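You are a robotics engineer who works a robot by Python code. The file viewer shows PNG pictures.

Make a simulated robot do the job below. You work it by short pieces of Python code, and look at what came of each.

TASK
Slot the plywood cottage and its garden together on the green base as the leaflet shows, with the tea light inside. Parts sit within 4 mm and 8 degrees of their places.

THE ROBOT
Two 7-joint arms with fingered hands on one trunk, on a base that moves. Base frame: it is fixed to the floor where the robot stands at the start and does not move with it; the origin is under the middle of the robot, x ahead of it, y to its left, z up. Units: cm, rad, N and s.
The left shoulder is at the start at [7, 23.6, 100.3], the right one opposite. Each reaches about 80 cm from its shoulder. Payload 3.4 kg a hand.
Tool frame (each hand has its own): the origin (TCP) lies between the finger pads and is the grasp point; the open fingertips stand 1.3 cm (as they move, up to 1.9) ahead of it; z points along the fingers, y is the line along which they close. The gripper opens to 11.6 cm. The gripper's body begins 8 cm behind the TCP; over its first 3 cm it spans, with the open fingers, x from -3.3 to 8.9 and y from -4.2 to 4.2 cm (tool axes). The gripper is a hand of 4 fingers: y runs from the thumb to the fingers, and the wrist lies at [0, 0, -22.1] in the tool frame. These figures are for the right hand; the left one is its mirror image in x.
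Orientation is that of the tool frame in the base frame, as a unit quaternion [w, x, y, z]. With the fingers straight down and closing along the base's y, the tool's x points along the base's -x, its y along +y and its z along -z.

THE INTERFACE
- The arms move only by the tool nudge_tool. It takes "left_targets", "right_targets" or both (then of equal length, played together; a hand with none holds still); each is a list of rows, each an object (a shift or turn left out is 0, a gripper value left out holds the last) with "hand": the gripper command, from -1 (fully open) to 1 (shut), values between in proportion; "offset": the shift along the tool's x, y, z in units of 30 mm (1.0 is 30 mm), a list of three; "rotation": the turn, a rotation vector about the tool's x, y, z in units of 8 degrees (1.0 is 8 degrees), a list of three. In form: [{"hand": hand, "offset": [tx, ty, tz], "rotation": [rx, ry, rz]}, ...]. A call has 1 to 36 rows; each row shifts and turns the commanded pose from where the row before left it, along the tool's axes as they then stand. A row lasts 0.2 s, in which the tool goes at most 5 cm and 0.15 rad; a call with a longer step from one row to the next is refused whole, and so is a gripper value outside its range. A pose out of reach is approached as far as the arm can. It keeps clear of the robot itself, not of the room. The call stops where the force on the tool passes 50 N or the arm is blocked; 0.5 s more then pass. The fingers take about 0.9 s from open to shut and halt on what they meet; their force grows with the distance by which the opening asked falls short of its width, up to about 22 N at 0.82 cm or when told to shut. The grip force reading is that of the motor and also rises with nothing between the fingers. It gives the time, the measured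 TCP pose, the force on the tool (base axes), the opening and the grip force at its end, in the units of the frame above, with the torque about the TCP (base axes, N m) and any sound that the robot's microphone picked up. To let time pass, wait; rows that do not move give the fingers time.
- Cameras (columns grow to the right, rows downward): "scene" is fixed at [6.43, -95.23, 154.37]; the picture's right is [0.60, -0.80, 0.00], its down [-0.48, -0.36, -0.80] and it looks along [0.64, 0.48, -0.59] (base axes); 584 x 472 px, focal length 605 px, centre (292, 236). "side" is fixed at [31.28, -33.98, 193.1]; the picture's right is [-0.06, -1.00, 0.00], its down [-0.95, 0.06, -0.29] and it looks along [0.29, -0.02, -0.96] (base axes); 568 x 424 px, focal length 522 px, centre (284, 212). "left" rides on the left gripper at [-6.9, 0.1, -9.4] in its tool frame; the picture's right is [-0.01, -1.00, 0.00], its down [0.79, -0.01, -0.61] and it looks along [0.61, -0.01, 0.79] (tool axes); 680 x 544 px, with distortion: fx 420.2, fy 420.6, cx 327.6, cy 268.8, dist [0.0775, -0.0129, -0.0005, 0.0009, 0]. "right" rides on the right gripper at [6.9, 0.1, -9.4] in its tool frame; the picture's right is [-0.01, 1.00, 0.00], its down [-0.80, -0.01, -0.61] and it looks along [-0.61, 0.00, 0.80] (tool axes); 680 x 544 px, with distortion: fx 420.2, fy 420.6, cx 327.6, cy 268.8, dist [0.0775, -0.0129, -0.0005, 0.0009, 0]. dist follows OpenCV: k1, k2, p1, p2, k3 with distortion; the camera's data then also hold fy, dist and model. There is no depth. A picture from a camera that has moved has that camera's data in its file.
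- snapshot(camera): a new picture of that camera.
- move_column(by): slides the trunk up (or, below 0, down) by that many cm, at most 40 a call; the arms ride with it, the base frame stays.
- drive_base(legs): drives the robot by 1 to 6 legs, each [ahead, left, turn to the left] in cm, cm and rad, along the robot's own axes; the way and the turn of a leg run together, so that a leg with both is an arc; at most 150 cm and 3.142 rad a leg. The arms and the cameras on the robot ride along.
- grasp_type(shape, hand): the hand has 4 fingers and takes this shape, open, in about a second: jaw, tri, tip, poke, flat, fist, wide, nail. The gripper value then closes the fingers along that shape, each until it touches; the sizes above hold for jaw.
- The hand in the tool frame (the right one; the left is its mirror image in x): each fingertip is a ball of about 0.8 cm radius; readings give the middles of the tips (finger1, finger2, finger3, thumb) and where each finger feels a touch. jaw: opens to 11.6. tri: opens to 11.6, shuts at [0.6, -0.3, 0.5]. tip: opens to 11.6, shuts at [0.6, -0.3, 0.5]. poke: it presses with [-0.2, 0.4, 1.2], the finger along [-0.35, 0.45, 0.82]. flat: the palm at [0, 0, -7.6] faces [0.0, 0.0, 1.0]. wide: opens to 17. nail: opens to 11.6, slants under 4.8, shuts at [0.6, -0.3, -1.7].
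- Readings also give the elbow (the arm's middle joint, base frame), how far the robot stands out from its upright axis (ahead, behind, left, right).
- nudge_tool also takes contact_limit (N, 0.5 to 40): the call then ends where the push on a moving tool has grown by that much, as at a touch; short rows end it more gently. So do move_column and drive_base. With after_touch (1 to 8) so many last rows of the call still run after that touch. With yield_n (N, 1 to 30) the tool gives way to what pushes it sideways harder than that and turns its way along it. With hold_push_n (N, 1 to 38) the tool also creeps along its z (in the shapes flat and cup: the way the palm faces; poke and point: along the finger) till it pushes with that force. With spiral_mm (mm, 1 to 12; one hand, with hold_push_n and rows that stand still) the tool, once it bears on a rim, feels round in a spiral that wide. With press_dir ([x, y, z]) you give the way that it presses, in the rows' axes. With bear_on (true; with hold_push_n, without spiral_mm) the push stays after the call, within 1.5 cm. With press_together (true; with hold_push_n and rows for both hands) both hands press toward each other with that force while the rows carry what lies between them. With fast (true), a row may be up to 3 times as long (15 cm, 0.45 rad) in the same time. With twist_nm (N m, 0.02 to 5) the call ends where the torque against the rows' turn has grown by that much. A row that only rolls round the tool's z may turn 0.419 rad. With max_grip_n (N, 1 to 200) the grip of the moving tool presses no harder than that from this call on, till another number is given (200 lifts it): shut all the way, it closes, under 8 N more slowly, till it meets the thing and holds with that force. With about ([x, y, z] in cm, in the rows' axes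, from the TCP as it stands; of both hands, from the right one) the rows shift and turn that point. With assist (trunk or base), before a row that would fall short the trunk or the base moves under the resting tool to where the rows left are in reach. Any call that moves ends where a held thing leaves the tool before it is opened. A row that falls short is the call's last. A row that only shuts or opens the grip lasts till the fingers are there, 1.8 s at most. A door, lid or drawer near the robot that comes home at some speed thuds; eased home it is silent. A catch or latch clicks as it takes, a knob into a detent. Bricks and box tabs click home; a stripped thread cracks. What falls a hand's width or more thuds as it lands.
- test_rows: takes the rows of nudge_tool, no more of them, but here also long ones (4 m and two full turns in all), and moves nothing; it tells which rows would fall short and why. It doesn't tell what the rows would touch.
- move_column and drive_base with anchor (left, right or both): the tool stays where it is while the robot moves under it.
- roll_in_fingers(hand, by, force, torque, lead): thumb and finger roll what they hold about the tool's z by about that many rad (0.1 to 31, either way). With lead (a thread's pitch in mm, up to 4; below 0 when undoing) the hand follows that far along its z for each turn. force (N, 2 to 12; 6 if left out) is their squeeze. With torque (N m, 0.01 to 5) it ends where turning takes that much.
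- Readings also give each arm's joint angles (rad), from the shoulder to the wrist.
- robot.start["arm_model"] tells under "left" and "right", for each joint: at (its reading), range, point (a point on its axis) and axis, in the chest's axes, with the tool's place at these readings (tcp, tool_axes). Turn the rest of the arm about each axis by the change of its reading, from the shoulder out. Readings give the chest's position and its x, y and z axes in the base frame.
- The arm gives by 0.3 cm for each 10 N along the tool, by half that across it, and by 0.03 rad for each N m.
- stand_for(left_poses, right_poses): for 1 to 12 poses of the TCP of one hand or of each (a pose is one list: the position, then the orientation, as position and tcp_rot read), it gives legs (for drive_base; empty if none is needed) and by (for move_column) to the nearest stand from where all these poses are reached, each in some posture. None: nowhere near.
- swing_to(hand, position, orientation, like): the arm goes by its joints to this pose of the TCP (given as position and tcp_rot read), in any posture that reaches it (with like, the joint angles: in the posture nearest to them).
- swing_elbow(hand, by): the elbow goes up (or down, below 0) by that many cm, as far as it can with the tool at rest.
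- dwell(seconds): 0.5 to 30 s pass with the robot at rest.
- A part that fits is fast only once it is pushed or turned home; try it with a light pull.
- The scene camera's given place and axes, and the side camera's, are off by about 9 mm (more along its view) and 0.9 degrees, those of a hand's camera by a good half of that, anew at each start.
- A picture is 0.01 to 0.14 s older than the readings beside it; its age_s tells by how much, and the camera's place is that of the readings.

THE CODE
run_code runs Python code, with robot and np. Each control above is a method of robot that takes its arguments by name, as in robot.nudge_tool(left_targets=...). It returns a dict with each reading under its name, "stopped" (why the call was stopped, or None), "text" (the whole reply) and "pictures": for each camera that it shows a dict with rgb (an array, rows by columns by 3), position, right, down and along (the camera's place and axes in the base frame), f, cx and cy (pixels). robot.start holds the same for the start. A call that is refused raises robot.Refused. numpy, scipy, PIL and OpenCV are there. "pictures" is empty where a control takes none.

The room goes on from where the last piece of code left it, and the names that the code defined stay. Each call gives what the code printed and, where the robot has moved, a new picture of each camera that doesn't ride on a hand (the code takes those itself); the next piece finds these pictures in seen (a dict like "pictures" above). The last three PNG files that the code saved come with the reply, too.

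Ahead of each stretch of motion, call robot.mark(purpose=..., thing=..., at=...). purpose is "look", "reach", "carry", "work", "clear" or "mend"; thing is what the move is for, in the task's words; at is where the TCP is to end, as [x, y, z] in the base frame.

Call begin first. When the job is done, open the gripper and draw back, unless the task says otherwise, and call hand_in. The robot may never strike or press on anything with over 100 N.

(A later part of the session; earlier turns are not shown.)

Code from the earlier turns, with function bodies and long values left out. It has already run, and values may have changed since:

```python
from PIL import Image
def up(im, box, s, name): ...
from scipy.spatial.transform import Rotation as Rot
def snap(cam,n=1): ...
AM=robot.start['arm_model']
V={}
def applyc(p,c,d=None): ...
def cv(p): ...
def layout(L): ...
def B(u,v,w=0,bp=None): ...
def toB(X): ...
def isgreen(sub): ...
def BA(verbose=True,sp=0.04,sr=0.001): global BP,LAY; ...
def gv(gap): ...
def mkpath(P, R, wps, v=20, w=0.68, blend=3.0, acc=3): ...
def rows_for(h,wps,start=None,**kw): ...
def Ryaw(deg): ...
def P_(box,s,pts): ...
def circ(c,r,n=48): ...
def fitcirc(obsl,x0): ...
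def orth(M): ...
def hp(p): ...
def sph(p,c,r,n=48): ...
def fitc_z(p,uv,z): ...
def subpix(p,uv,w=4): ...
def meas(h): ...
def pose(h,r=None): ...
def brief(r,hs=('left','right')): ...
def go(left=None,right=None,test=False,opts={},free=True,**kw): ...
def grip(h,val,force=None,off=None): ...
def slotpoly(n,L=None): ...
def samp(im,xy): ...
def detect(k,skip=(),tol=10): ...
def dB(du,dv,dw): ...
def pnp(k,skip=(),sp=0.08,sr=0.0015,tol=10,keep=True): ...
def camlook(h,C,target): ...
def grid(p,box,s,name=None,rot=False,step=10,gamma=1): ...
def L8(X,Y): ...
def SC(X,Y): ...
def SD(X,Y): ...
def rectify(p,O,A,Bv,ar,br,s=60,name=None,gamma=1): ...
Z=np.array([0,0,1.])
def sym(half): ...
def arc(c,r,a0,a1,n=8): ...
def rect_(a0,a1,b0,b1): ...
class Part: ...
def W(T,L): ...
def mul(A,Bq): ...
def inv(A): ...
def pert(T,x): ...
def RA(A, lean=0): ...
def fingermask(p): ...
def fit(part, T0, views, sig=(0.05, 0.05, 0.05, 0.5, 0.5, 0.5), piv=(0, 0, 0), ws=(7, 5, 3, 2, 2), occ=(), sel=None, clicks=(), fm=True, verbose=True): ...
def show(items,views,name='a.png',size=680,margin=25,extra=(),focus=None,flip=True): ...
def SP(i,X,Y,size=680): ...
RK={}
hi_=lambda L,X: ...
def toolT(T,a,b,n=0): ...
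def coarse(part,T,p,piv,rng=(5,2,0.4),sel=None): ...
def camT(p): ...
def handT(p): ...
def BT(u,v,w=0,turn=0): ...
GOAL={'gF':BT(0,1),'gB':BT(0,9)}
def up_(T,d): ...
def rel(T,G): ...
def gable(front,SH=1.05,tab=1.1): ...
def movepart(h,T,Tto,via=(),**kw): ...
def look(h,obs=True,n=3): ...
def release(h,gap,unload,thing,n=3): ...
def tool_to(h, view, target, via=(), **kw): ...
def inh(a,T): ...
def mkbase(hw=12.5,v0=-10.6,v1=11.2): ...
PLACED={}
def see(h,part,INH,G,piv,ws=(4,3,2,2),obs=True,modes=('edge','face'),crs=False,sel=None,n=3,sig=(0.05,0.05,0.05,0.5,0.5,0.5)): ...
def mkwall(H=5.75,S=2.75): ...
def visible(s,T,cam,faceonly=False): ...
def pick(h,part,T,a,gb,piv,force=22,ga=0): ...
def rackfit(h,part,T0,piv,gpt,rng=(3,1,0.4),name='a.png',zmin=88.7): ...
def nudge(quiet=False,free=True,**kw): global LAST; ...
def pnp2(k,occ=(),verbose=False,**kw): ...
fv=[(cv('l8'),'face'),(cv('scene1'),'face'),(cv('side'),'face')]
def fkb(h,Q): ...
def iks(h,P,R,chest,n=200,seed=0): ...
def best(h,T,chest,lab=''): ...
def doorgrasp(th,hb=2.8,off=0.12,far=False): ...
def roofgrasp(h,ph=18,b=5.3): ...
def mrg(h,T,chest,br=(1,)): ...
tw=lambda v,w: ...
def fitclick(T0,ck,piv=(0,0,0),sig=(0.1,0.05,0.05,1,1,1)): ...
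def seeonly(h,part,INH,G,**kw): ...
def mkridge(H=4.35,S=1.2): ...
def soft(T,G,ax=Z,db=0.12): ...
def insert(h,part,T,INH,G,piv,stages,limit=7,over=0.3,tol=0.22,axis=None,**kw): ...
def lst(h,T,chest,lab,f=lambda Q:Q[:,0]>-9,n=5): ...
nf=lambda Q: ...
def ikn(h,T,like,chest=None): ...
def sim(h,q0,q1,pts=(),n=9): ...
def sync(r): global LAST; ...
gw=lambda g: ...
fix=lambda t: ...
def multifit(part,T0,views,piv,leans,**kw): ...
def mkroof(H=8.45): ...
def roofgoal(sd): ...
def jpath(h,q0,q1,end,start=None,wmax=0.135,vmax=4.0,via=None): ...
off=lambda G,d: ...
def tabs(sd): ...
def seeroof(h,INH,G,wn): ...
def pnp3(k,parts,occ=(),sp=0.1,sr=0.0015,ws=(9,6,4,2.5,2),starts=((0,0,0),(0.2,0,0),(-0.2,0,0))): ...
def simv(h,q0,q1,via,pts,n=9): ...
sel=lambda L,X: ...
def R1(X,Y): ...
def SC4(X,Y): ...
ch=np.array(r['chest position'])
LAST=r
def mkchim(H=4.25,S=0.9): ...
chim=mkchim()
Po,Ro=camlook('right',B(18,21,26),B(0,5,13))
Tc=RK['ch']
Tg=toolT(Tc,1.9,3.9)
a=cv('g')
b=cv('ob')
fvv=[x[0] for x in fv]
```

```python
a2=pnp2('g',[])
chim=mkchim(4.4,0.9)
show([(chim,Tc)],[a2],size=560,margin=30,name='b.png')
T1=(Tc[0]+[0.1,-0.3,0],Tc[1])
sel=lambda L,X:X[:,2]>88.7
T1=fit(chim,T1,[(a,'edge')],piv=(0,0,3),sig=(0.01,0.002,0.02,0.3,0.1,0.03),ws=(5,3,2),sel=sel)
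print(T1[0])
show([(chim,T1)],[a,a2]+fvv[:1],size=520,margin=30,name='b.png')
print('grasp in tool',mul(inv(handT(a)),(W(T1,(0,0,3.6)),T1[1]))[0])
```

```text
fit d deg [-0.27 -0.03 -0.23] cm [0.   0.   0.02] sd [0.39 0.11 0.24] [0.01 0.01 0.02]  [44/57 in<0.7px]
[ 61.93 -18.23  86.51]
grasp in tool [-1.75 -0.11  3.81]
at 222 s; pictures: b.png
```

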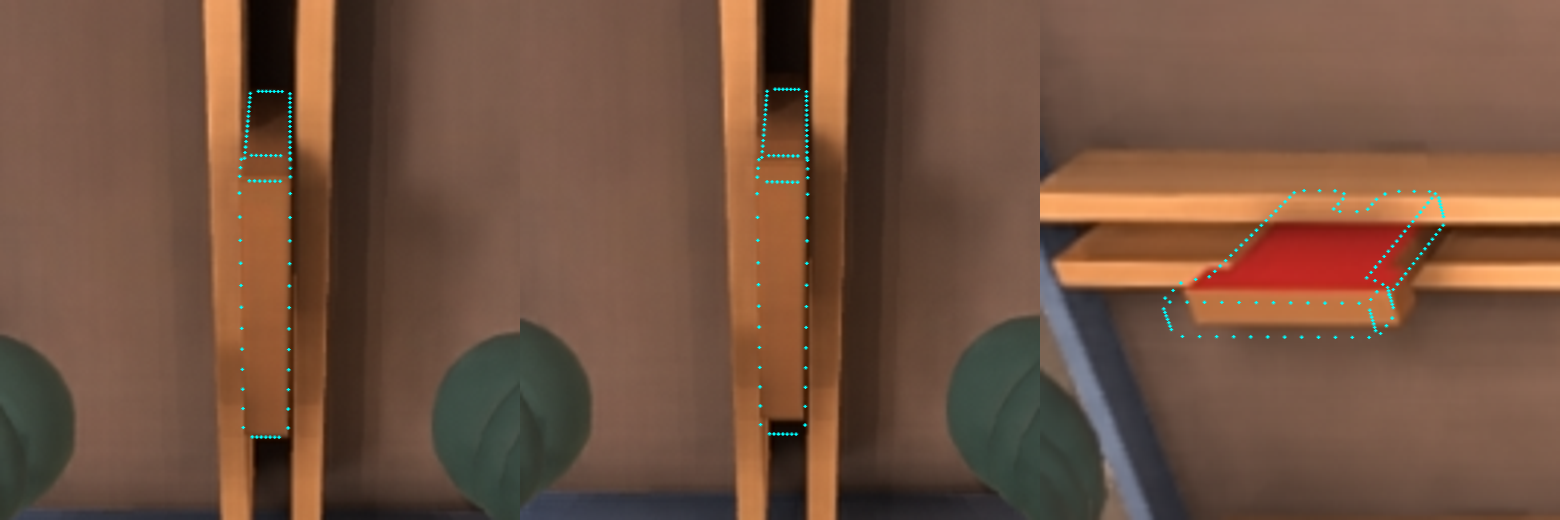

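```python
INH=pick('left',chim,T1,a,4.05,(0,0,3.55),force=20,ga=1.9)
V['g']=snap('left',3); a=cv('g'); T=mul(handT(a),INH)
show([(chim,T)],[a],size=560,margin=60,name='a.png')
print(LAST['text'][-900:])
```

```text
t=224.3 left P=[62.06, -19.87, 90.41] F=[-0.7, 0.8, -0.6] gap=3.08 gf=0.1 err=[0.17 0.08 0.02] J=[ 1.1  0.7 -1.3  1.9 -1.9  1.6  1.1]
t=226.0 left P=[62.15, -19.89, 90.35] F=[1.7, -0.8, -0.2] gap=0.0 gf=19.7 err=[ 0.25 -0.02 -0.1 ] J=[ 1.1  0.7 -1.3  1.9 -1.9  1.6  1.1]
  tips [[-1.82, 1.13, 0.45], [1.97, 0.56, 0.44], [1.87, -0.55, 0.38], [-1.84, -0.39, 0.39]]
1.92, 0.13, 0.4]]
left_joint angles: [1.117, 0.74, -1.316, 1.941, -1.906, 1.632, 1.122]
left_elbow: [46.45, 6.47, 111.47]
right_position: [76.72, -50.47, 108.19]
right_tcp_rot: [-0.098, 0.869, -0.447, -0.188]
right_force: [-1.2, 0.3, -0.2]
right_mean force: [0.16, -0.01, 0.0]
right_wrist_torque: [0.01, -0.01, -0.01]
right_finger_gap: 11.57
right_gripper_force: 0.1
right_shape: jaw
right_fingertips: [[1.9, 6.65, 0.48], [-1.87, 6.67, 0.47], [-1.83, -6.76, 0.51], [1.79, -6.62, 0.52]]
right_joint angles: [1.531, 0.401, -1.119, 0.799, -1.473, 1.934, -0.134]
right_elbow: [52.86, -65.42, 121.08]
left joints allow a turn about the tool's z of: [4.189, -1.92]
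trunk travel left (down, up): [-71.2, 22.8]
robot x, y, heading: [19.54, -33.46, -0.0]
stands out: [67.7, 26.3, 46.7, 39.0]
chest position: [20.09, -33.53, 120.76]
chest axes: [[1.0, 0.0033, -0.0039], [-0.0033, 1.0, 0.0], [0.0039, 0.0, 1.0]]
at 226 s; pictures: scene, side, a.png
```

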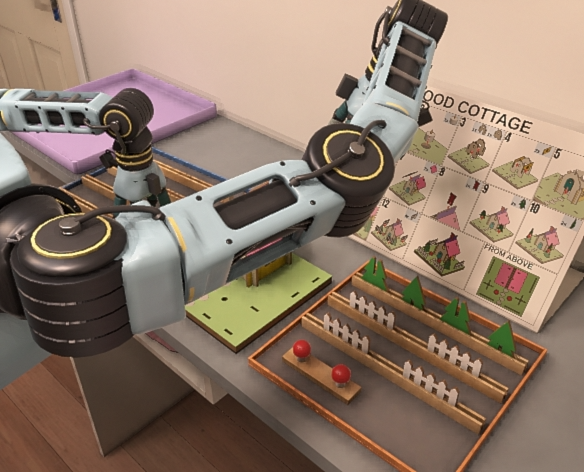

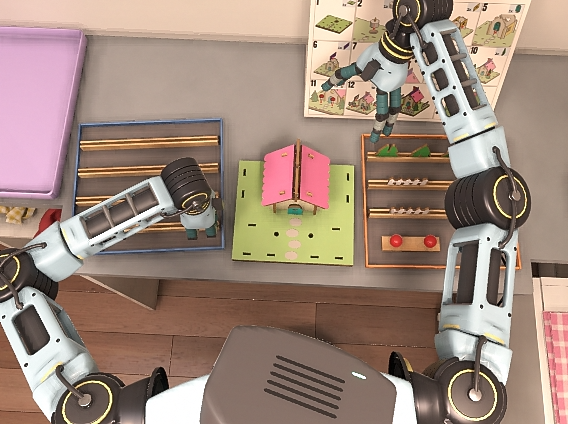

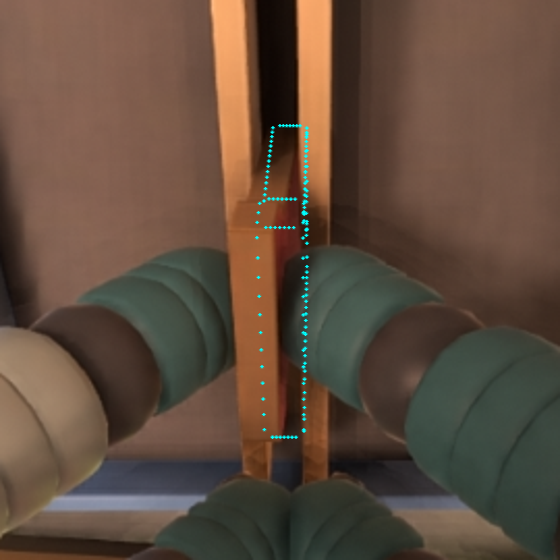

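```python
G=BT(0,5,12.3,0); GOAL['ch']=G
P,R=pose('left'); Th=mul(up_(G,3.0),inv(INH)); print(Th)
wp=[(P+[0.1,0,3.0],R),(P+[0.6,-1.0,10],R),(Th[0]+[-2.2,8,1.5],Th[1]),(Th[0],Th[1])]
go(left=wp,test=True)
robot.mark(purpose="carry",thing="chimney",at=list(mul(G,inv(INH))[0]))
r=go(left=wp)
T,a,b=seeonly('left',chim,INH,G)
show([(chim,T),PLACED['rg']],[a,b],size=680,margin=50,name='a.png')
print(LAST['left_fingertips'])
```

```text
(array([ 68.17, -41.06, 107.26]), array([[-0.11, -0.99,  0.  ],
       [-0.99,  0.11,  0.  ],
       [ 0.  ,  0.  , -1.  ]]))
11 every row is in reach
left fingertips at the last pose, as now bent (base frame): [[67.2, -39.1, 106.8], [67.4, -43.0, 106.8], [68.4, -43.1, 106.8], [68.7, -39.3, 106.8]]
t=228.8 left P=[68.02, -41.29, 107.4] F=[0.4, -0.1, -0.1] gap=0.0 gf=20.5 err=[-0.11 -0.19  0.27] J=[ 1.7 -0.1 -1.4  1.1 -1.5  1.7  1.1]
part vs goal: a,n,b [ 0.15 -0.2   3.32] deg (lean,roll,yaw) [-0.29 -0.02  0.2 ]
[[-1.82, 1.13, 0.45], [1.97, 0.56, 0.44], [1.87, -0.55, 0.38], [-1.84, -0.39, 0.39]]
at 229 s; pictures: scene, side, a.png
```

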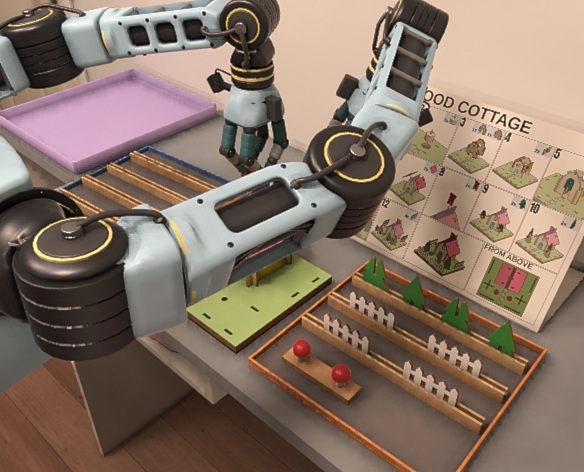

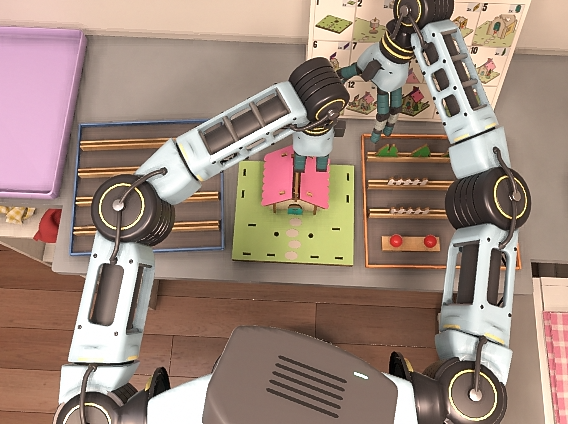

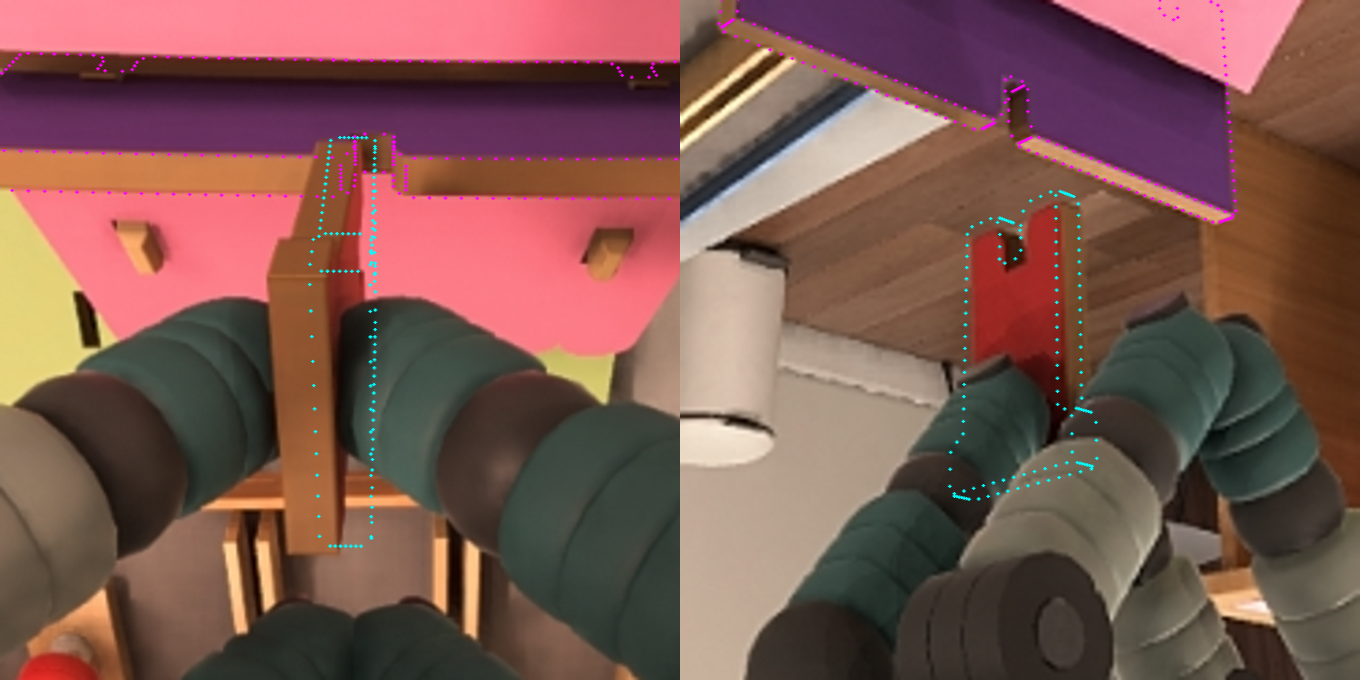

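```python
T0=pert((W(T,(0,0,3.5)),T[1]),np.r_[np.radians(2),0,0,0,-0.35,0.05]); T0=(T0[0]-T0[1]@np.array([0,0,3.5]),T0[1])
a=pnp3('g',[('rg','edge'),('rL','face'),('rR','edge')],occ=[(chim,T0)]); b=pnp3('ob',[('rg','edge'),('rR','face')],occ=[(chim,T0)])
chim=mkchim(4.3,0.9)
T=multifit(chim,T0,[(a,'edge'),(b,'face')],(0,0,3.5),[-2,0,2],ws=(6,4,3,2),occ=list(PLACED.values()))
D=rel(T,G); INH=inh(a,T)
show([(chim,T),PLACED['rg']],[a,b],size=680,margin=50,name='a.png')
rectify(b,W(T,(0,0.25,0)),T[1][:,0],T[1][:,2],(-2.5,2.5),(-1,5),100,'b.png');
```

```text
g house edges 377/412 d(mrad,mm) [-0.34 -1.9  -0.35 -1.22 -0.12 -1.05]
ob house edges 436/443 d(mrad,mm) [ 0.5  -1.18  1.1   1.52 -0.69 -0.99]
multifit inliers 115 from lean 2
part vs goal: a,n,b [ 0.15 -0.3   3.55] deg (lean,roll,yaw) [2.53 0.28 0.97]
in hand [-1.94  0.12  3.79] [ 2.68 -0.32 -0.74]
at 229 s; pictures: a.png, b.png
```

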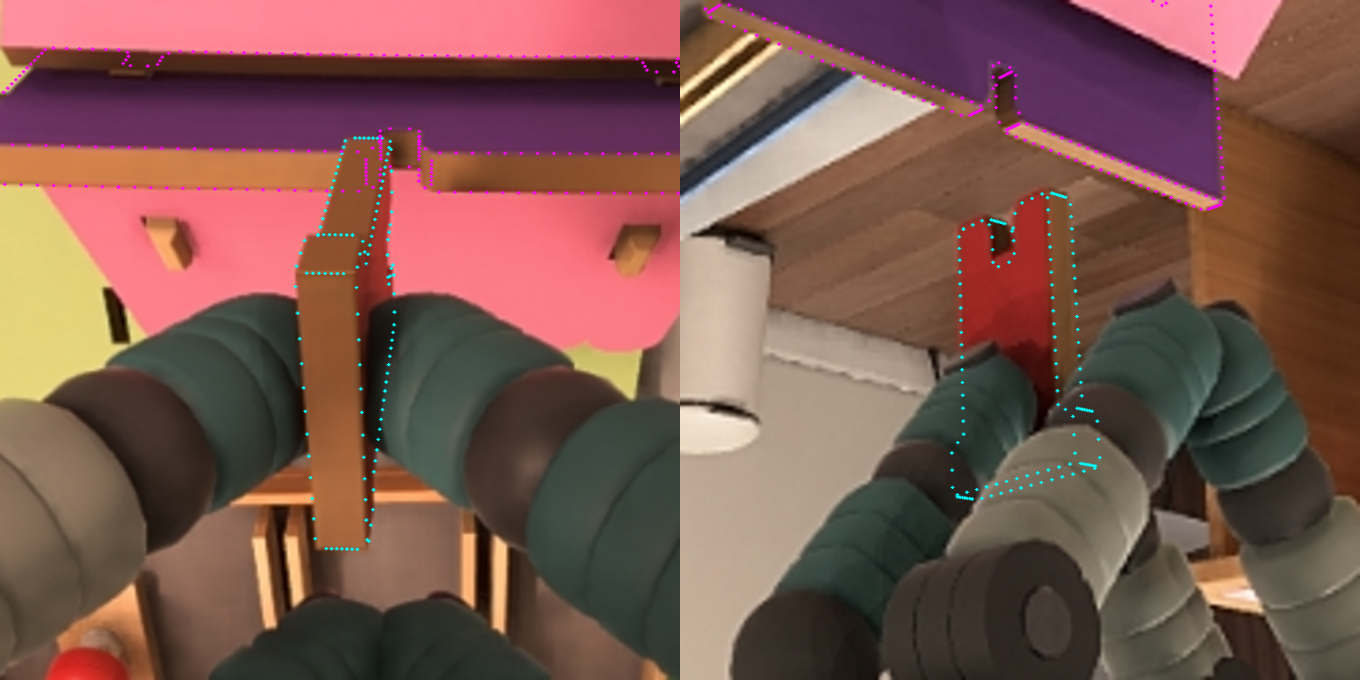

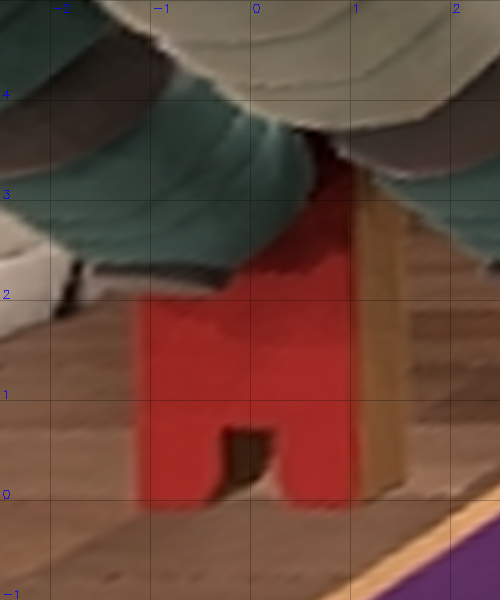

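```python
chim=mkchim(4.4,0.8); T=(W(T,(0,0,-0.1)),T[1])
T=fit(chim,T,[(a,'edge'),(b,'face')],piv=(0,0,3.5),ws=(3,2,2),occ=list(PLACED.values())); INH=inh(a,T)
rgp,rgT=PLACED['rg']; top=rgp.pts[:,1].max(); k=(np.abs(rgp.pts[:,0])<0.2)&(rgp.pts[:,1]>top-1.5); nb=rgp.pts[k,1].max()
print('notch bottom',toB(W(rgT,(0,0,nb))),'top',toB(W(rgT,(0,0,top))),np.degrees(Rot.from_matrix(BT(0,5,0,-90)[1].T@rgT[1]).as_rotvec()))
nt=toB(W(rgT,(0,0,top))).ravel()
G=BT(nt[0],nt[1],nt[2]-1.65,0); GOAL['ch']=G; D=rel(T,G)
def seeH(h,part,INH,G,piv,pa,pb,modes=('edge','face'),ws=(4,3,2,2),**kw):
    o={'left':'right','right':'left'}[h]; V['g']=snap(h,3); V['ob']=snap(o,3); T=mul(handT(cv('g')),INH)
    a=pnp3('g',pa,occ=[(part,T)]); b=pnp3('ob',pb,occ=[(part,T)]); T=mul(handT(a),INH)
    T=fit(part,T,[(a,modes[0]),(b,modes[1])],piv=piv,ws=ws,occ=list(PLACED.values()),**kw); D=rel(T,G); return T,inh(a,T),a,b,D
pa=[('rg','edge'),('rL','face'),('rR','edge')]; pb=[('rg','edge'),('rR','face')]
G2=soft(T,G,db=0.06)
r=movepart('left',T,up_(G2,2.0),via=[up_(G2,2.8)],v=2.5,acc=1,blend=0.1,opts=dict(contact_limit=4))
T,INH,a,b,D=seeH('left',chim,INH,G,(0,0,3.5),pa,pb)
show([(chim,T),PLACED['rg']],[a,b],size=680,margin=50,name='a.png')
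```

```text
fit d deg [-0.1  -0.41  0.03] cm [-0.    0.    0.02] sd [0.12 0.12 0.17] [0.01 0.   0.02]  [85/111 in<0.7px] [35/59 in<0.7px]
in hand [-1.92  0.12  3.87] [ 2.58  0.09 -0.76]
notch bottom [ 0.   5.  13.2] top [ 0.    5.   14.15] [0. 0. 0.]
part vs goal: a,n,b [ 0.17 -0.3   3.27] deg (lean,roll,yaw) [ 2.44 -0.13  0.99]
t=230.0 left P=[68.54, -41.17, 106.04] F=[0.7, 0.3, 0.0] gap=0.0 gf=20.1 err=[ 0.02 -0.16  0.07] J=[ 1.7 -0.1 -1.4  1.  -1.5  1.7  1. ]
g house edges 368/405 d(mrad,mm) [-1.29 -1.46 -0.16 -0.86 -0.05 -1.  ]
ob house edges 402/411 d(mrad,mm) [ 0.37 -1.24  1.08  1.54 -0.62 -0.97]
fit d deg [-0.22  0.1   0.19] cm [ 0.    0.   -0.01] sd [0.09 0.11 0.19] [0.01 0.   0.02]  [76/110 in<0.7px] [30/61 in<0.7px]
part vs goal: a,n,b [0.15 0.05 1.8 ] deg (lean,roll,yaw) [ 0.08 -0.04  0.03]
in hand [-1.92  0.14  3.88] [ 2.36 -0.   -0.95]
at 230 s; pictures: scene, side, a.png
```

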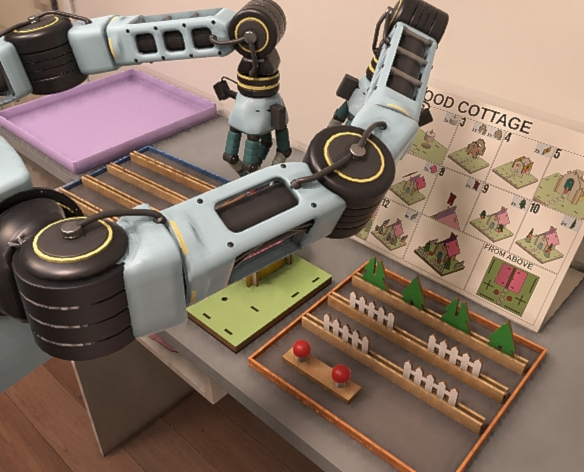

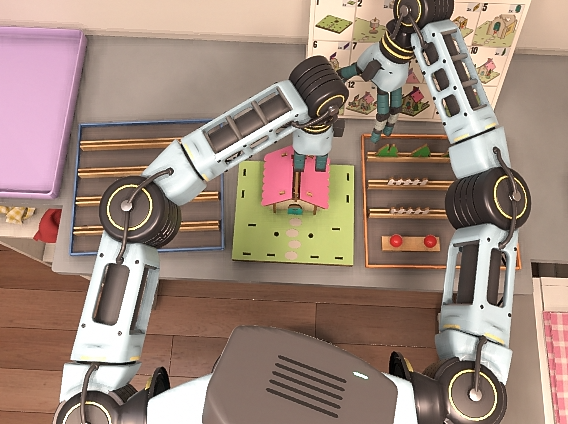

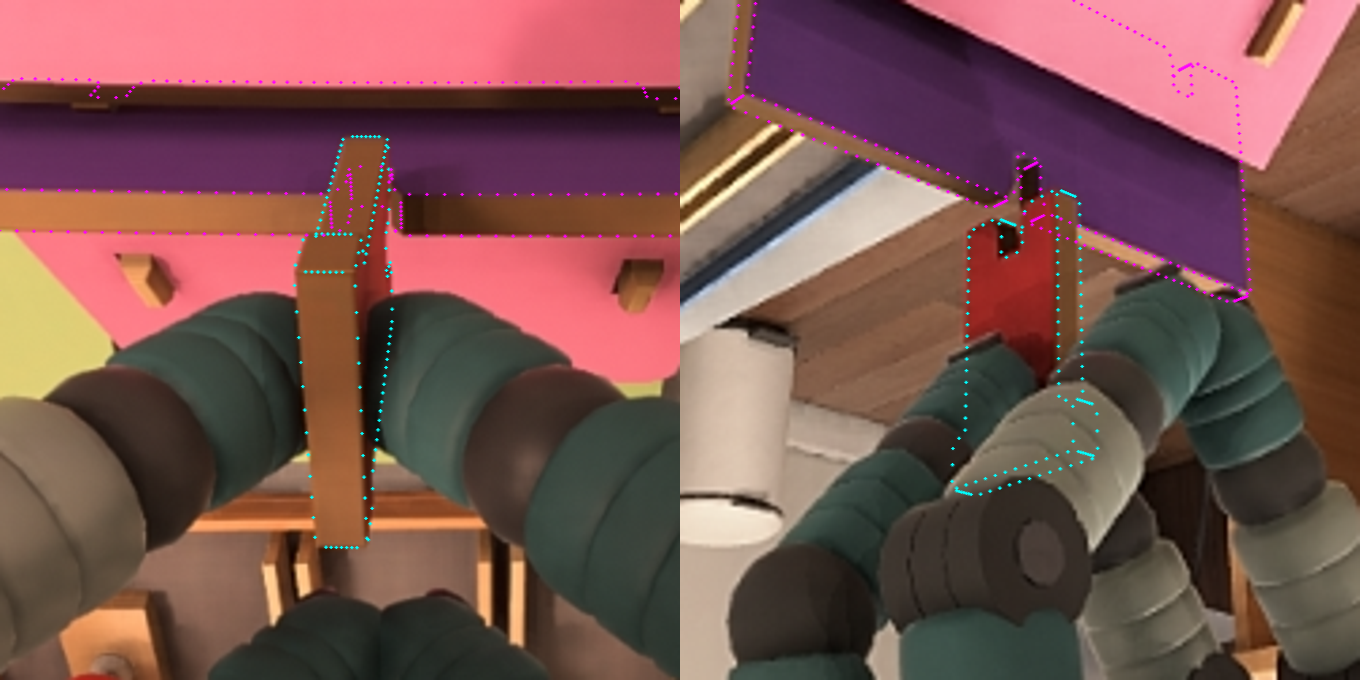

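```python
G2=soft(T,G,db=0.06)
r=movepart('left',T,up_(G2,-0.35),via=[up_(G2,1.55)],v=1.6,acc=1,blend=0.1,opts=dict(contact_limit=6))
T,INH,a,b,D=seeH('left',chim,INH,G,(0,0,3.5),pa,pb)
show([(chim,T),PLACED['rg']],[a,b],size=680,margin=50,name='a.png')
```

```text
t=231.8 left P=[68.36, -41.08, 104.14] F=[1.0, 0.0, 5.6] gap=0.0 gf=19.9 err=[-0.1  -0.09  0.27] J=[ 1.6 -0.1 -1.5  1.  -1.5  1.7  1. ]
g house edges 319/353 d(mrad,mm) [-1.79 -1.01 -0.7  -0.67 -0.12 -0.35]
ob house edges 340/355 d(mrad,mm) [ 0.51 -1.27  1.52  1.43 -0.24 -1.09]
fit d deg [0.14 0.09 0.23] cm [ 0.04  0.   -0.03] sd [0.12 0.09 0.17] [0.01 0.   0.02]  [88/100 in<0.7px] [10/48 in<0.7px]
part vs goal: a,n,b [ 0.05 -0.02 -0.13] deg (lean,roll,yaw) [0.21 0.17 0.33]
in hand [-1.89  0.13  3.92] [ 2.49 -0.09 -1.18]
at 232 s; pictures: scene, side, a.png
```

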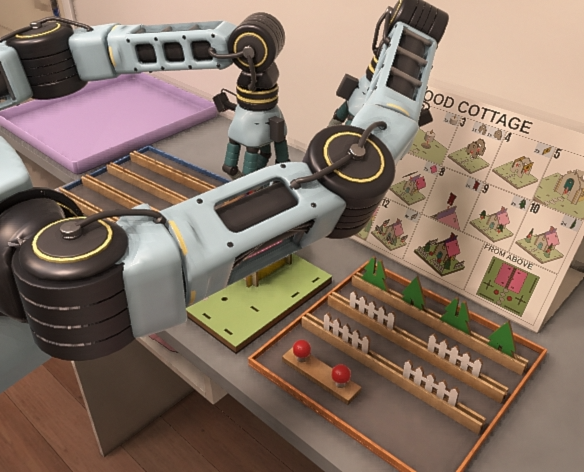

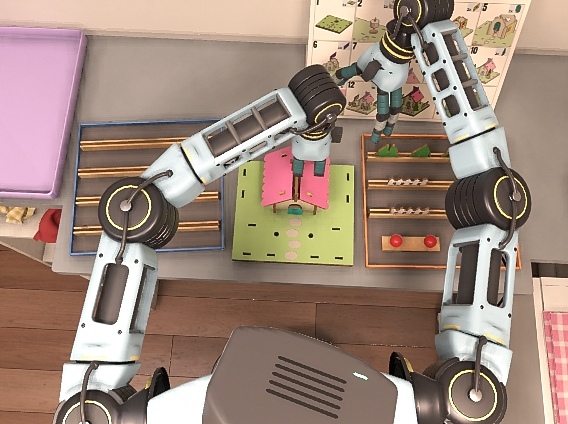

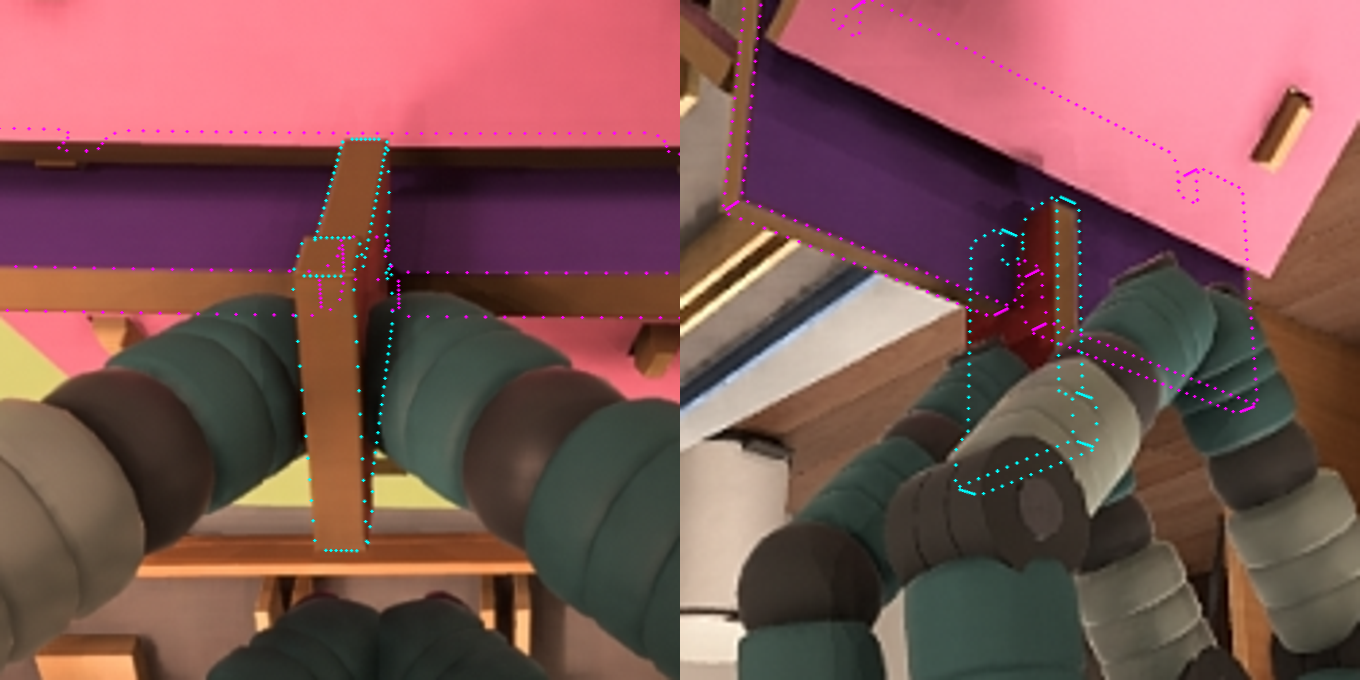

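```python
PLACED['ch']=(chim,T)
r1=cv('r1'); print(r1['position'],r1['along'])
sc=cv('scene2'); sd=cv('side2')
Image.fromarray(r1['rgb']).save('a.png')
up(sc['rgb'],(250,240,560,450),4,'b.png')
r3=cv('r3'); print(r3['position'],r3['along']); Image.fromarray(r3['rgb']).save('c.png')
```

```text
[ 51.1  -78.5  122.27] [ 0.6 -0.  -0.8]
[ 53.36 -83.68 106.57] [ 0.07  0.6  -0.8 ]
at 232 s; pictures: a.png, b.png, c.png
```

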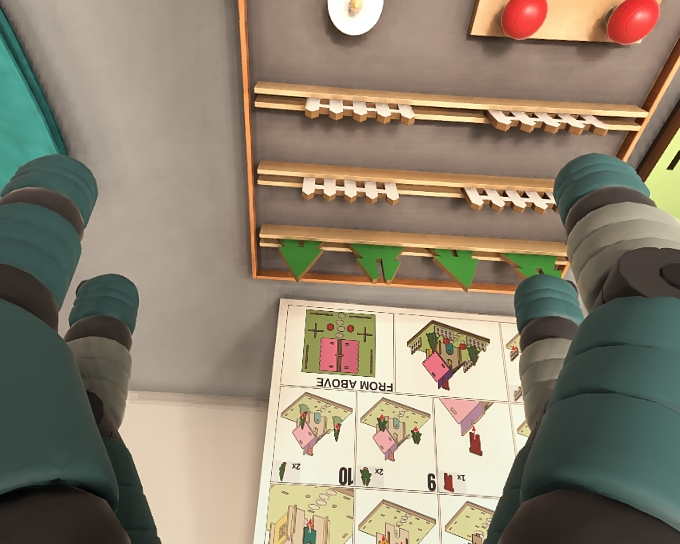

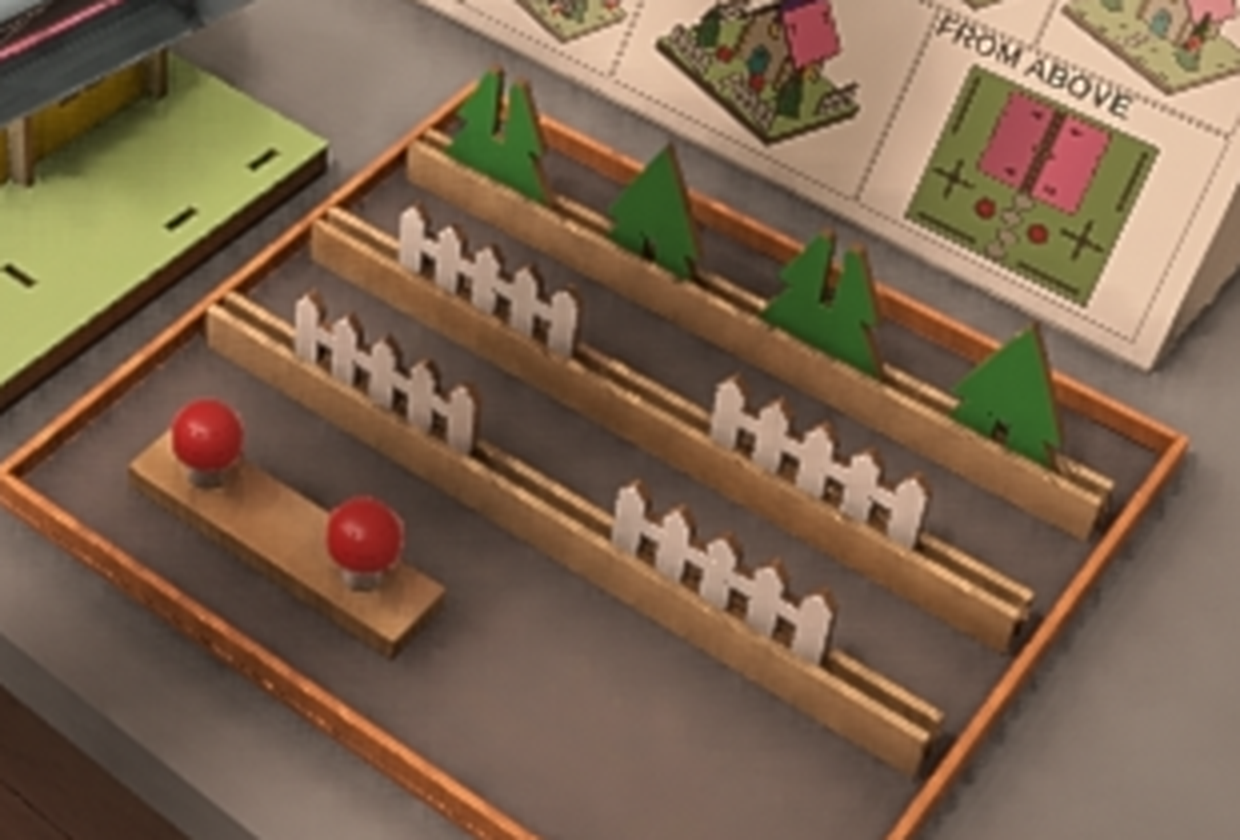

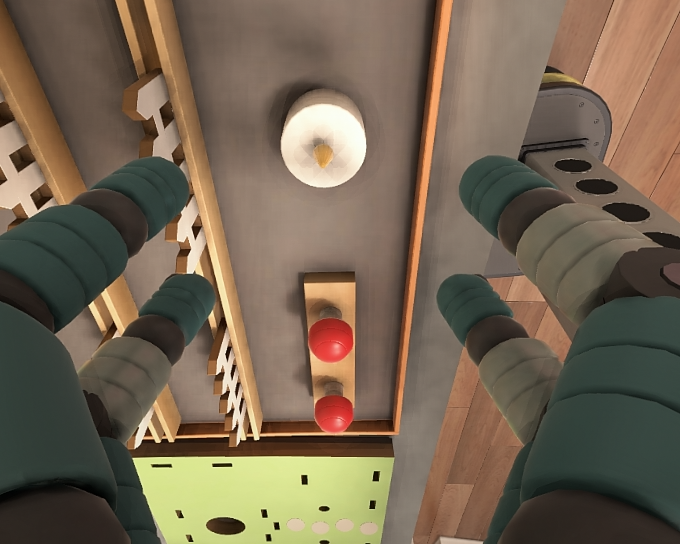

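```python
At=np.array([-1.0,-14.7,0]); At/=np.linalg.norm(At); Rt=RA(At); print(Rt)
O=np.array([74.6,-66.8,86.5])-0.25*Rt[:,1]
i1=rectify(r1,O,At,Z,(-12,19),(0,9),48,None); i2=rectify(sc,O,At,Z,(-12,19),(0,9),48,None)
Image.fromarray(np.vstack([i1,i2])).save('a.png')
up(r1['rgb'],(280,290,560,480),5,'b.png')
im=Image.open('b.png').rotate(180); im.save('b.png')
```

```text
[[-0.07  1.    0.  ]
 [-1.   -0.07  0.  ]
 [ 0.    0.    1.  ]]
at 232 s; pictures: a.png, b.png
```

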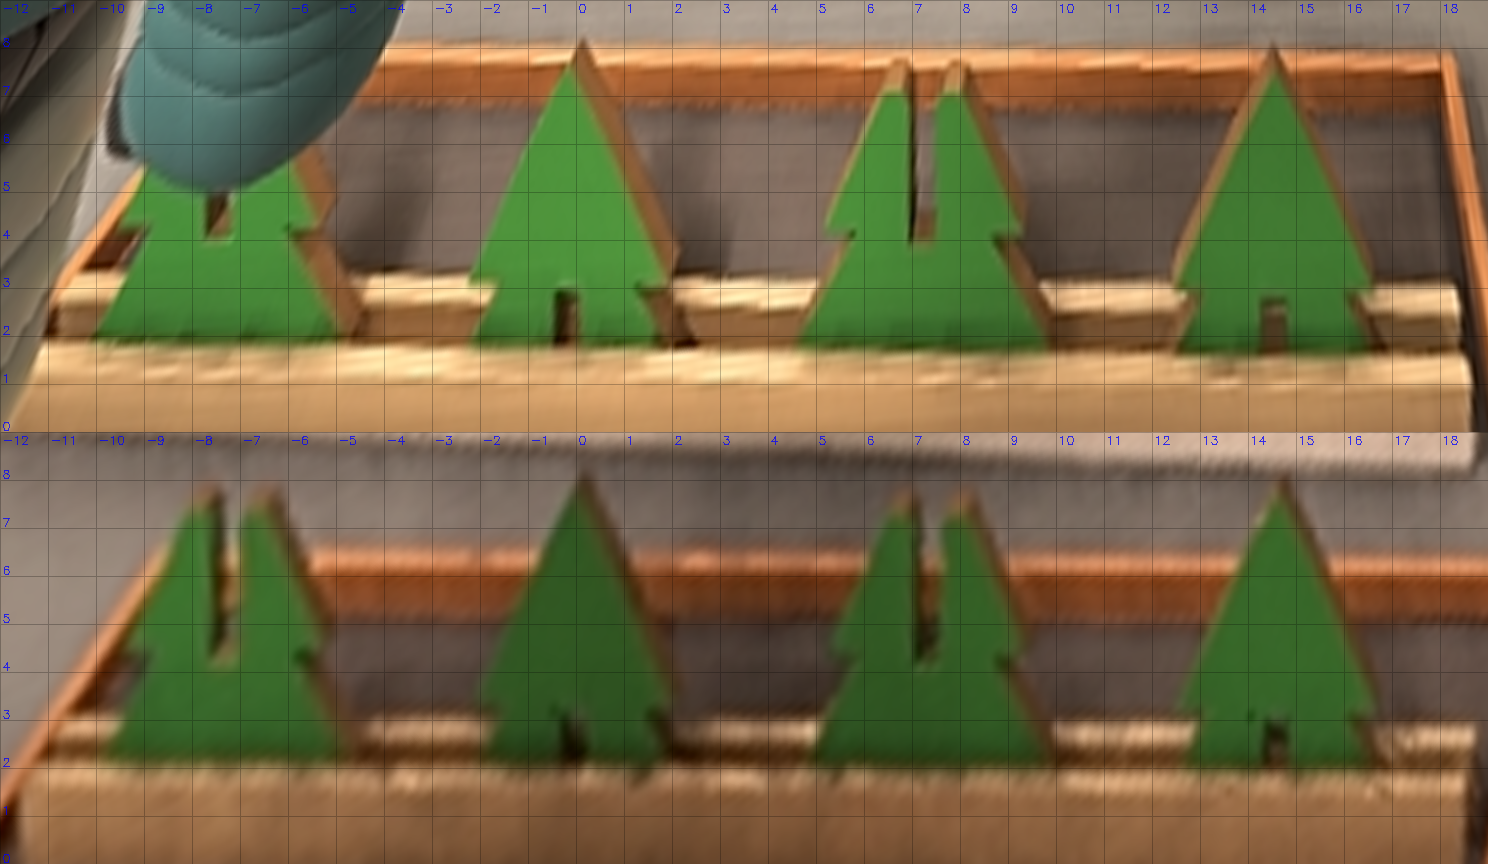

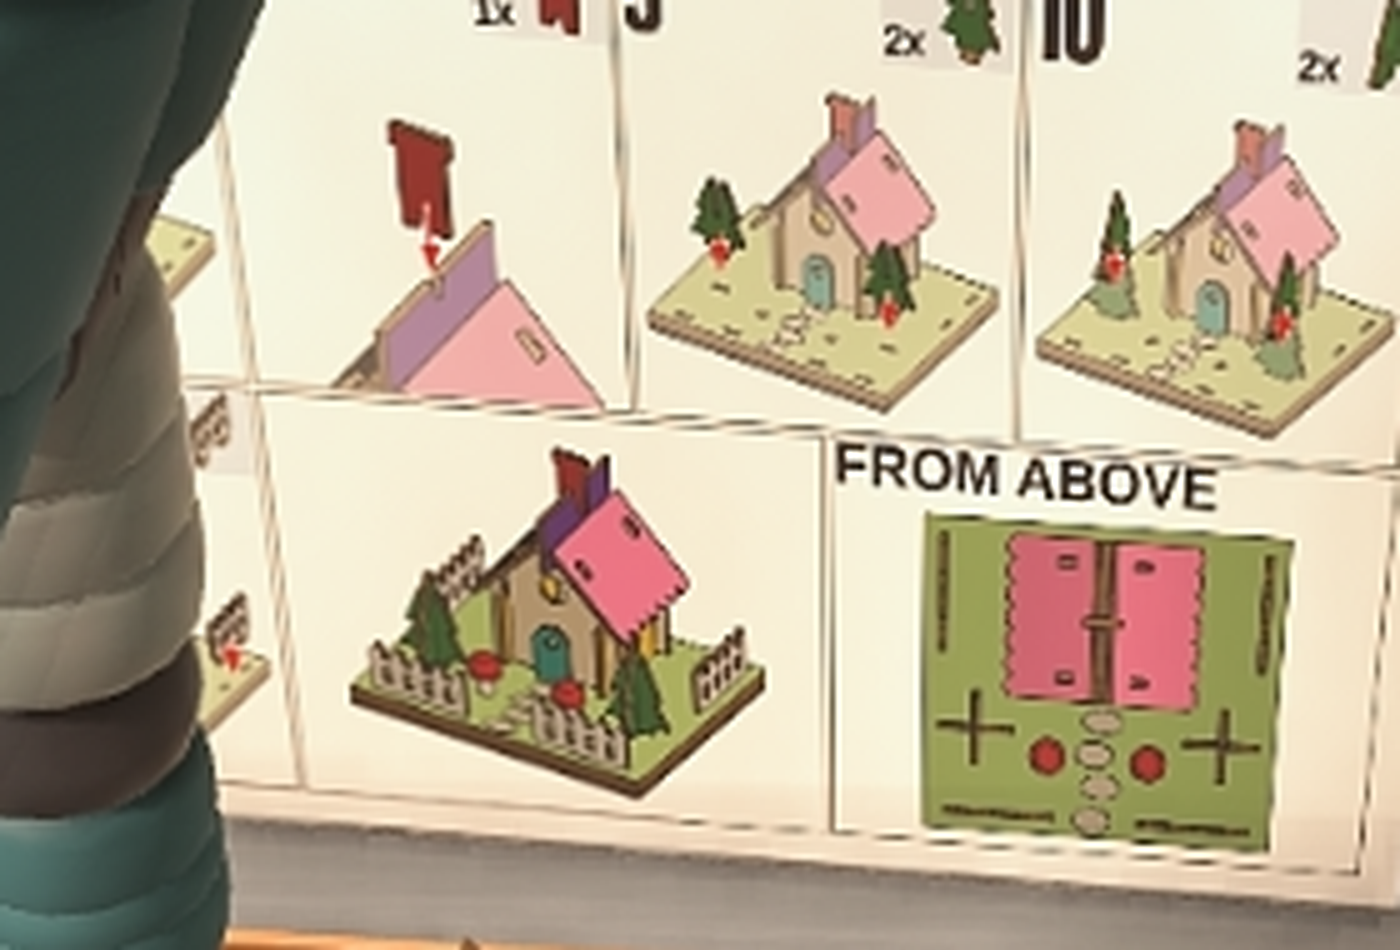

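```python
def mkA(top=6.15,S=3.0,step=3.15,w1=2.05,w2=1.45,apex=6.15+1.5,b0=0.0,w0=2.9):
    wt=w1*(apex-top)/(apex-step)
    return Part([sym([(0,-1.1),(0.6,-1.1),(0.8,-0.85),(0.8,b0),(w0,b0),(w2,step),(w1,step),(wt,top),(0.4,top),(0.26,top-0.25),(0.26,S),(0,S)])],t=0.5)
def mkB(S=3.0,step=3.15,w1=2.05,w2=1.45,apex=7.65,w0=2.9):
    return Part([sym([(0,S),(0.26,S),(0.26,0.25),(0.42,0),(w0,0),(w2,step),(w1,step),(0,apex)])],t=0.5)
trA=mkA(); trB=mkB()
Oc=np.array([74.6,-66.8,86.5])
sel=lambda L,X:X[:,2]>88.75
for n,pt,aa,z in(('A1',trA,-7.45,1.1),('B1',trB,-0.15,0),('A2',trA,7.2,1.1),('B2',trB,14.5,0)):
    T0=(Oc+At*aa+[0,0,z],Rt)
    RK[n]=fit(pt,T0,[(r1,'face'),(sc,'face')],piv=(0,0,3),sig=(0.02,0.003,0.005,0.3,0.2,0.08),ws=(4,3,2),sel=sel,fm=False); print(n,RK[n][0],np.degrees(np.arcsin(RK[n][1][2,1])))
show([(trA,RK['A2']),(trB,RK['B1'])],[r1,sc],size=680,margin=50,name='a.png')
for lab,T_ in (('A1 far',toolT(RK['A1'],1.9,2.8)),('A2 near',toolT(RK['A2'],-1.9,2.8)),('B2',toolT(RK['B2'],-3.25,4.2)),('treeR',toolT(BT(8.8,-3),1.9,2.8)),('treeL',toolT(BT(-8.8,-3),-1.9,2.8)),
              ('BR back',(B(8.8,-6.25,4.2),Ryaw(264))),('BL back',(B(-8.8,-6.25,4.2),Ryaw(264))),('BR front',(B(8.8,-6.25,4.2),Ryaw(84))),('sfL',(B(-11.2,6.3,3.5),Ryaw(264))),('sfL f',(B(-11.2,6.3,3.5),Ryaw(84))),('ffL',(B(-7,-9.2,3.5),Ryaw(174)))):
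    best('right',T_,ch,lab); print('     near:',ikn('right',T_,[1.2,0.8,-1.3,1.6,-1.6,1.7,-0.5]))
print(AM['right']['range'])
for C in ((-30,-10,22),(-30,-13,20),(-27,-14,22),(-32,-8,18),(-30,-10,16)):
    T_=camlook('left',B(*C),B(0,-5,2)); best('left',T_,ch,str(C)); print('   ',toB(T_[0]),ikn('left',T_,[1.2,0.8,-1.3,2,-1.8,1.7,1.2]))
```

```text
fit d deg [-0.9   0.03  0.07] cm [ 0.09 -0.1   0.14] sd [0.82 0.17 0.27] [0.05 0.06 0.07]  [47/94 in<0.7px] [60/94 in<0.7px]
A1 [ 74.95 -59.44  87.74] -0.9016562419463721
fit d deg [-1.02 -0.03  0.05] cm [ 0.03 -0.07  0.07] sd [0.61 0.16 0.28] [0.04 0.06 0.07]  [69/72 in<0.7px] [42/72 in<0.7px]
B1 [ 74.49 -66.67  86.57] -1.022647566233719
fit d deg [-0.49  0.    0.01] cm [ 0.05 -0.06  0.02] sd [0.74 0.16 0.28] [0.02 0.06 0.07]  [83/92 in<0.7px] [64/92 in<0.7px]
A2 [ 74.02 -74.03  87.62] -0.48903610369619677
fit d deg [-1.24  0.04  0.02] cm [ 0.06 -0.07 -0.03] sd [0.73 0.16 0.28] [0.02 0.06 0.06]  [61/70 in<0.7px] [41/70 in<0.7px]
B2 [ 73.48 -81.31  86.47] -1.2385729110143415
A1 far | 0.62 [1.6, 0.7, -1.9, 1.3, -1.4, 1.3, 0.6] | 0.45 [1.5, 0.8, -1.8, 1.3, 1.6, -1.4, -2.5]
     near: (array([ 1.21,  0.75, -1.26,  1.31, -1.82,  1.57,  0.59]), np.float64(0.00041808098407871547))
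A2 near | 0.64 [1.6, 0.9, -1.9, 1.2, -1.4, 1.3, 0.3] | 0.20 [1.5, 0.9, -1.7, 1.2, 1.6, -1.4, -2.8]
     near: (array([ 1.2 ,  0.93, -1.26,  1.23, -1.78,  1.52,  0.34]), np.float64(0.00030940356726558914))
B2 | 0.65 [1.5, 1.0, -1.8, 1.1, -1.5, 1.4, 0.1] | 0.10 [0.9, 0.1, 0.6, 1.1, -0.4, -1.9, 2.6]
     near: (array([ 1.23,  0.96, -1.26,  1.08, -1.75,  1.52,  0.16]), np.float64(0.0002266198969921104))
treeR | 0.44 [1.8, 0.8, -2.1, 2.1, -1.6, 1.2, 1.3] | 0.44 [1.5, 0.9, -1.7, 2.1, 1.4, -1.4, -1.8]
     near: (array([ 1.01,  0.83, -1.22,  2.07, -1.93,  1.68,  1.27]), np.float64(0.0008086677173013086))
treeL | 0.51 [1.4, 0.1, -1.7, 1.5, -1.7, 1.4, 1.5] | 0.50 [1.5, 0.1, -1.7, 1.5, 1.5, -1.4, -1.6]
     near: (array([ 1.11,  0.06, -1.31,  1.49, -2.05,  1.74,  1.43]), np.float64(0.0007710604090929976))
BR back | 0.34 [1.9, 0.7, -2.1, 2.2, -1.6, 1.2, -0.1] | 0.12 [0.8, 0.7, -1.0, 2.2, 1.1, -1.9, 2.9]
     near: (array([ 1.15,  0.82, -1.36,  2.18, -1.86,  1.65, -0.15]), np.float64(0.0003414558044497525))
BL back | 0.58 [1.5, 0.2, -1.7, 1.7, -1.6, 1.4, 0.1] | 0.13 [2.3, -0.3, -2.4, 1.7, 2.6, -0.7, 2.8]
     near: (array([ 1.24,  0.17, -1.44,  1.7 , -1.89,  1.67,  0.02]), np.float64(0.00030782883631990017))
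BR front | 0.10 [0.8, 0.7, -1.0, 2.2, -2.0, 1.9, 2.9] | 0.34 [1.8, 0.8, -2.1, 2.2, 1.6, -1.2, -0.1]
     near: (array([ 0.66,  0.63, -0.86,  2.18, -2.14,  1.99,  2.83]), np.float64(0.0012772478301963939))
sfL | 0.36 [1.5, -0.0, -1.7, 1.0, -1.6, 1.4, -0.4] | 0.32 [1.2, -0.1, -1.3, 1.0, 1.1, -1.7, 2.7]
     near: (array([ 1.34, -0.05, -1.45,  1.01, -1.84,  1.56, -0.42]), np.float64(0.0006807958523323809))
sfL f | 0.31 [1.2, -0.1, -1.3, 1.0, -2.0, 1.6, 2.7] | 0.37 [1.4, -0.0, -1.6, 1.0, 1.4, -1.5, -0.4]
     near: (array([ 1.17, -0.1 , -1.17,  1.01, -2.14,  1.7 ,  2.66]), np.float64(0.0011492976090436001))
ffL | 0.63 [1.6, 0.2, -1.8, 1.9, -1.6, 1.3, 1.7] | 0.63 [1.6, 0.2, -1.8, 1.9, 1.5, -1.4, -1.4]
     near: (array([ 0.98,  0.19, -1.27,  1.85, -2.1 ,  1.86,  1.59]), np.float64(0.0008602639703921633))
[[-1.15192, 2.96706], [-0.40143, 2.56563], [-2.56563, 2.56563], [0.03491, 2.51327], [-2.86234, 2.86234], [-2.00713, 2.00713], [-3.00197, 3.00197]]
(-30, -10, 22) | 0.28 [-0.6, 2.2, 0.6, 2.2, -1.0, 0.9, 0.9] | 0.28 [-0.5, 2.2, 0.6, 2.2, 2.2, -0.9, -2.3]
    [-20.48  -8.33  15.41] (array([ 1.21,  1.17, -1.05,  2.25, -1.41,  1.5 ,  1.12]), np.float64(0.0003093806108685487))
(-30, -13, 20) | 0.16 [-0.3, 2.4, 0.2, 2.4, -0.7, 0.6, 0.8] | 0.15 [0.5, 0.9, -0.4, 2.4, 1.5, -1.8, -1.9]
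    [-20.34 -10.34  13.97] (array([ 1.19,  1.3 , -1.1 ,  2.37, -1.42,  1.35,  1.19]), np.float64(0.00042940100864955215))
(-27, -14, 22) | 0.13 [-0.4, 2.4, 0.4, 2.4, -0.8, 0.7, 1.1] | 0.13 [0.7, 0.8, -0.5, 2.4, 1.5, -1.9, -1.7]
    [-18.06 -10.93  15.12] (array([ 1.22,  1.14, -1.06,  2.39, -1.49,  1.5 ,  1.44]), np.float64(0.0002906871814762358))
(-32, -8, 18) | 0.36 [-0.7, 2.1, 0.5, 2.2, -0.9, 0.9, 0.6] | 0.36 [0.6, 1.0, -0.5, 2.2, 1.6, -1.6, -2.2]
    [-21.67  -6.95  12.61] (array([ 1.12,  1.24, -1.09,  2.17, -1.36,  1.35,  0.86]), np.float64(0.0004573706760629544))
(-30, -10, 16) | 0.27 [-0.6, 2.3, 0.4, 2.2, -0.8, 0.6, 0.6] | 0.27 [0.4, 0.9, -0.4, 2.2, 1.4, -1.7, -2.2]
    [-19.62  -8.19  10.93] (array([ 1.09,  1.27, -1.13,  2.26, -1.43,  1.23,  0.98]), np.float64(0.00048456627916503654))
at 232 s; pictures: a.png
```

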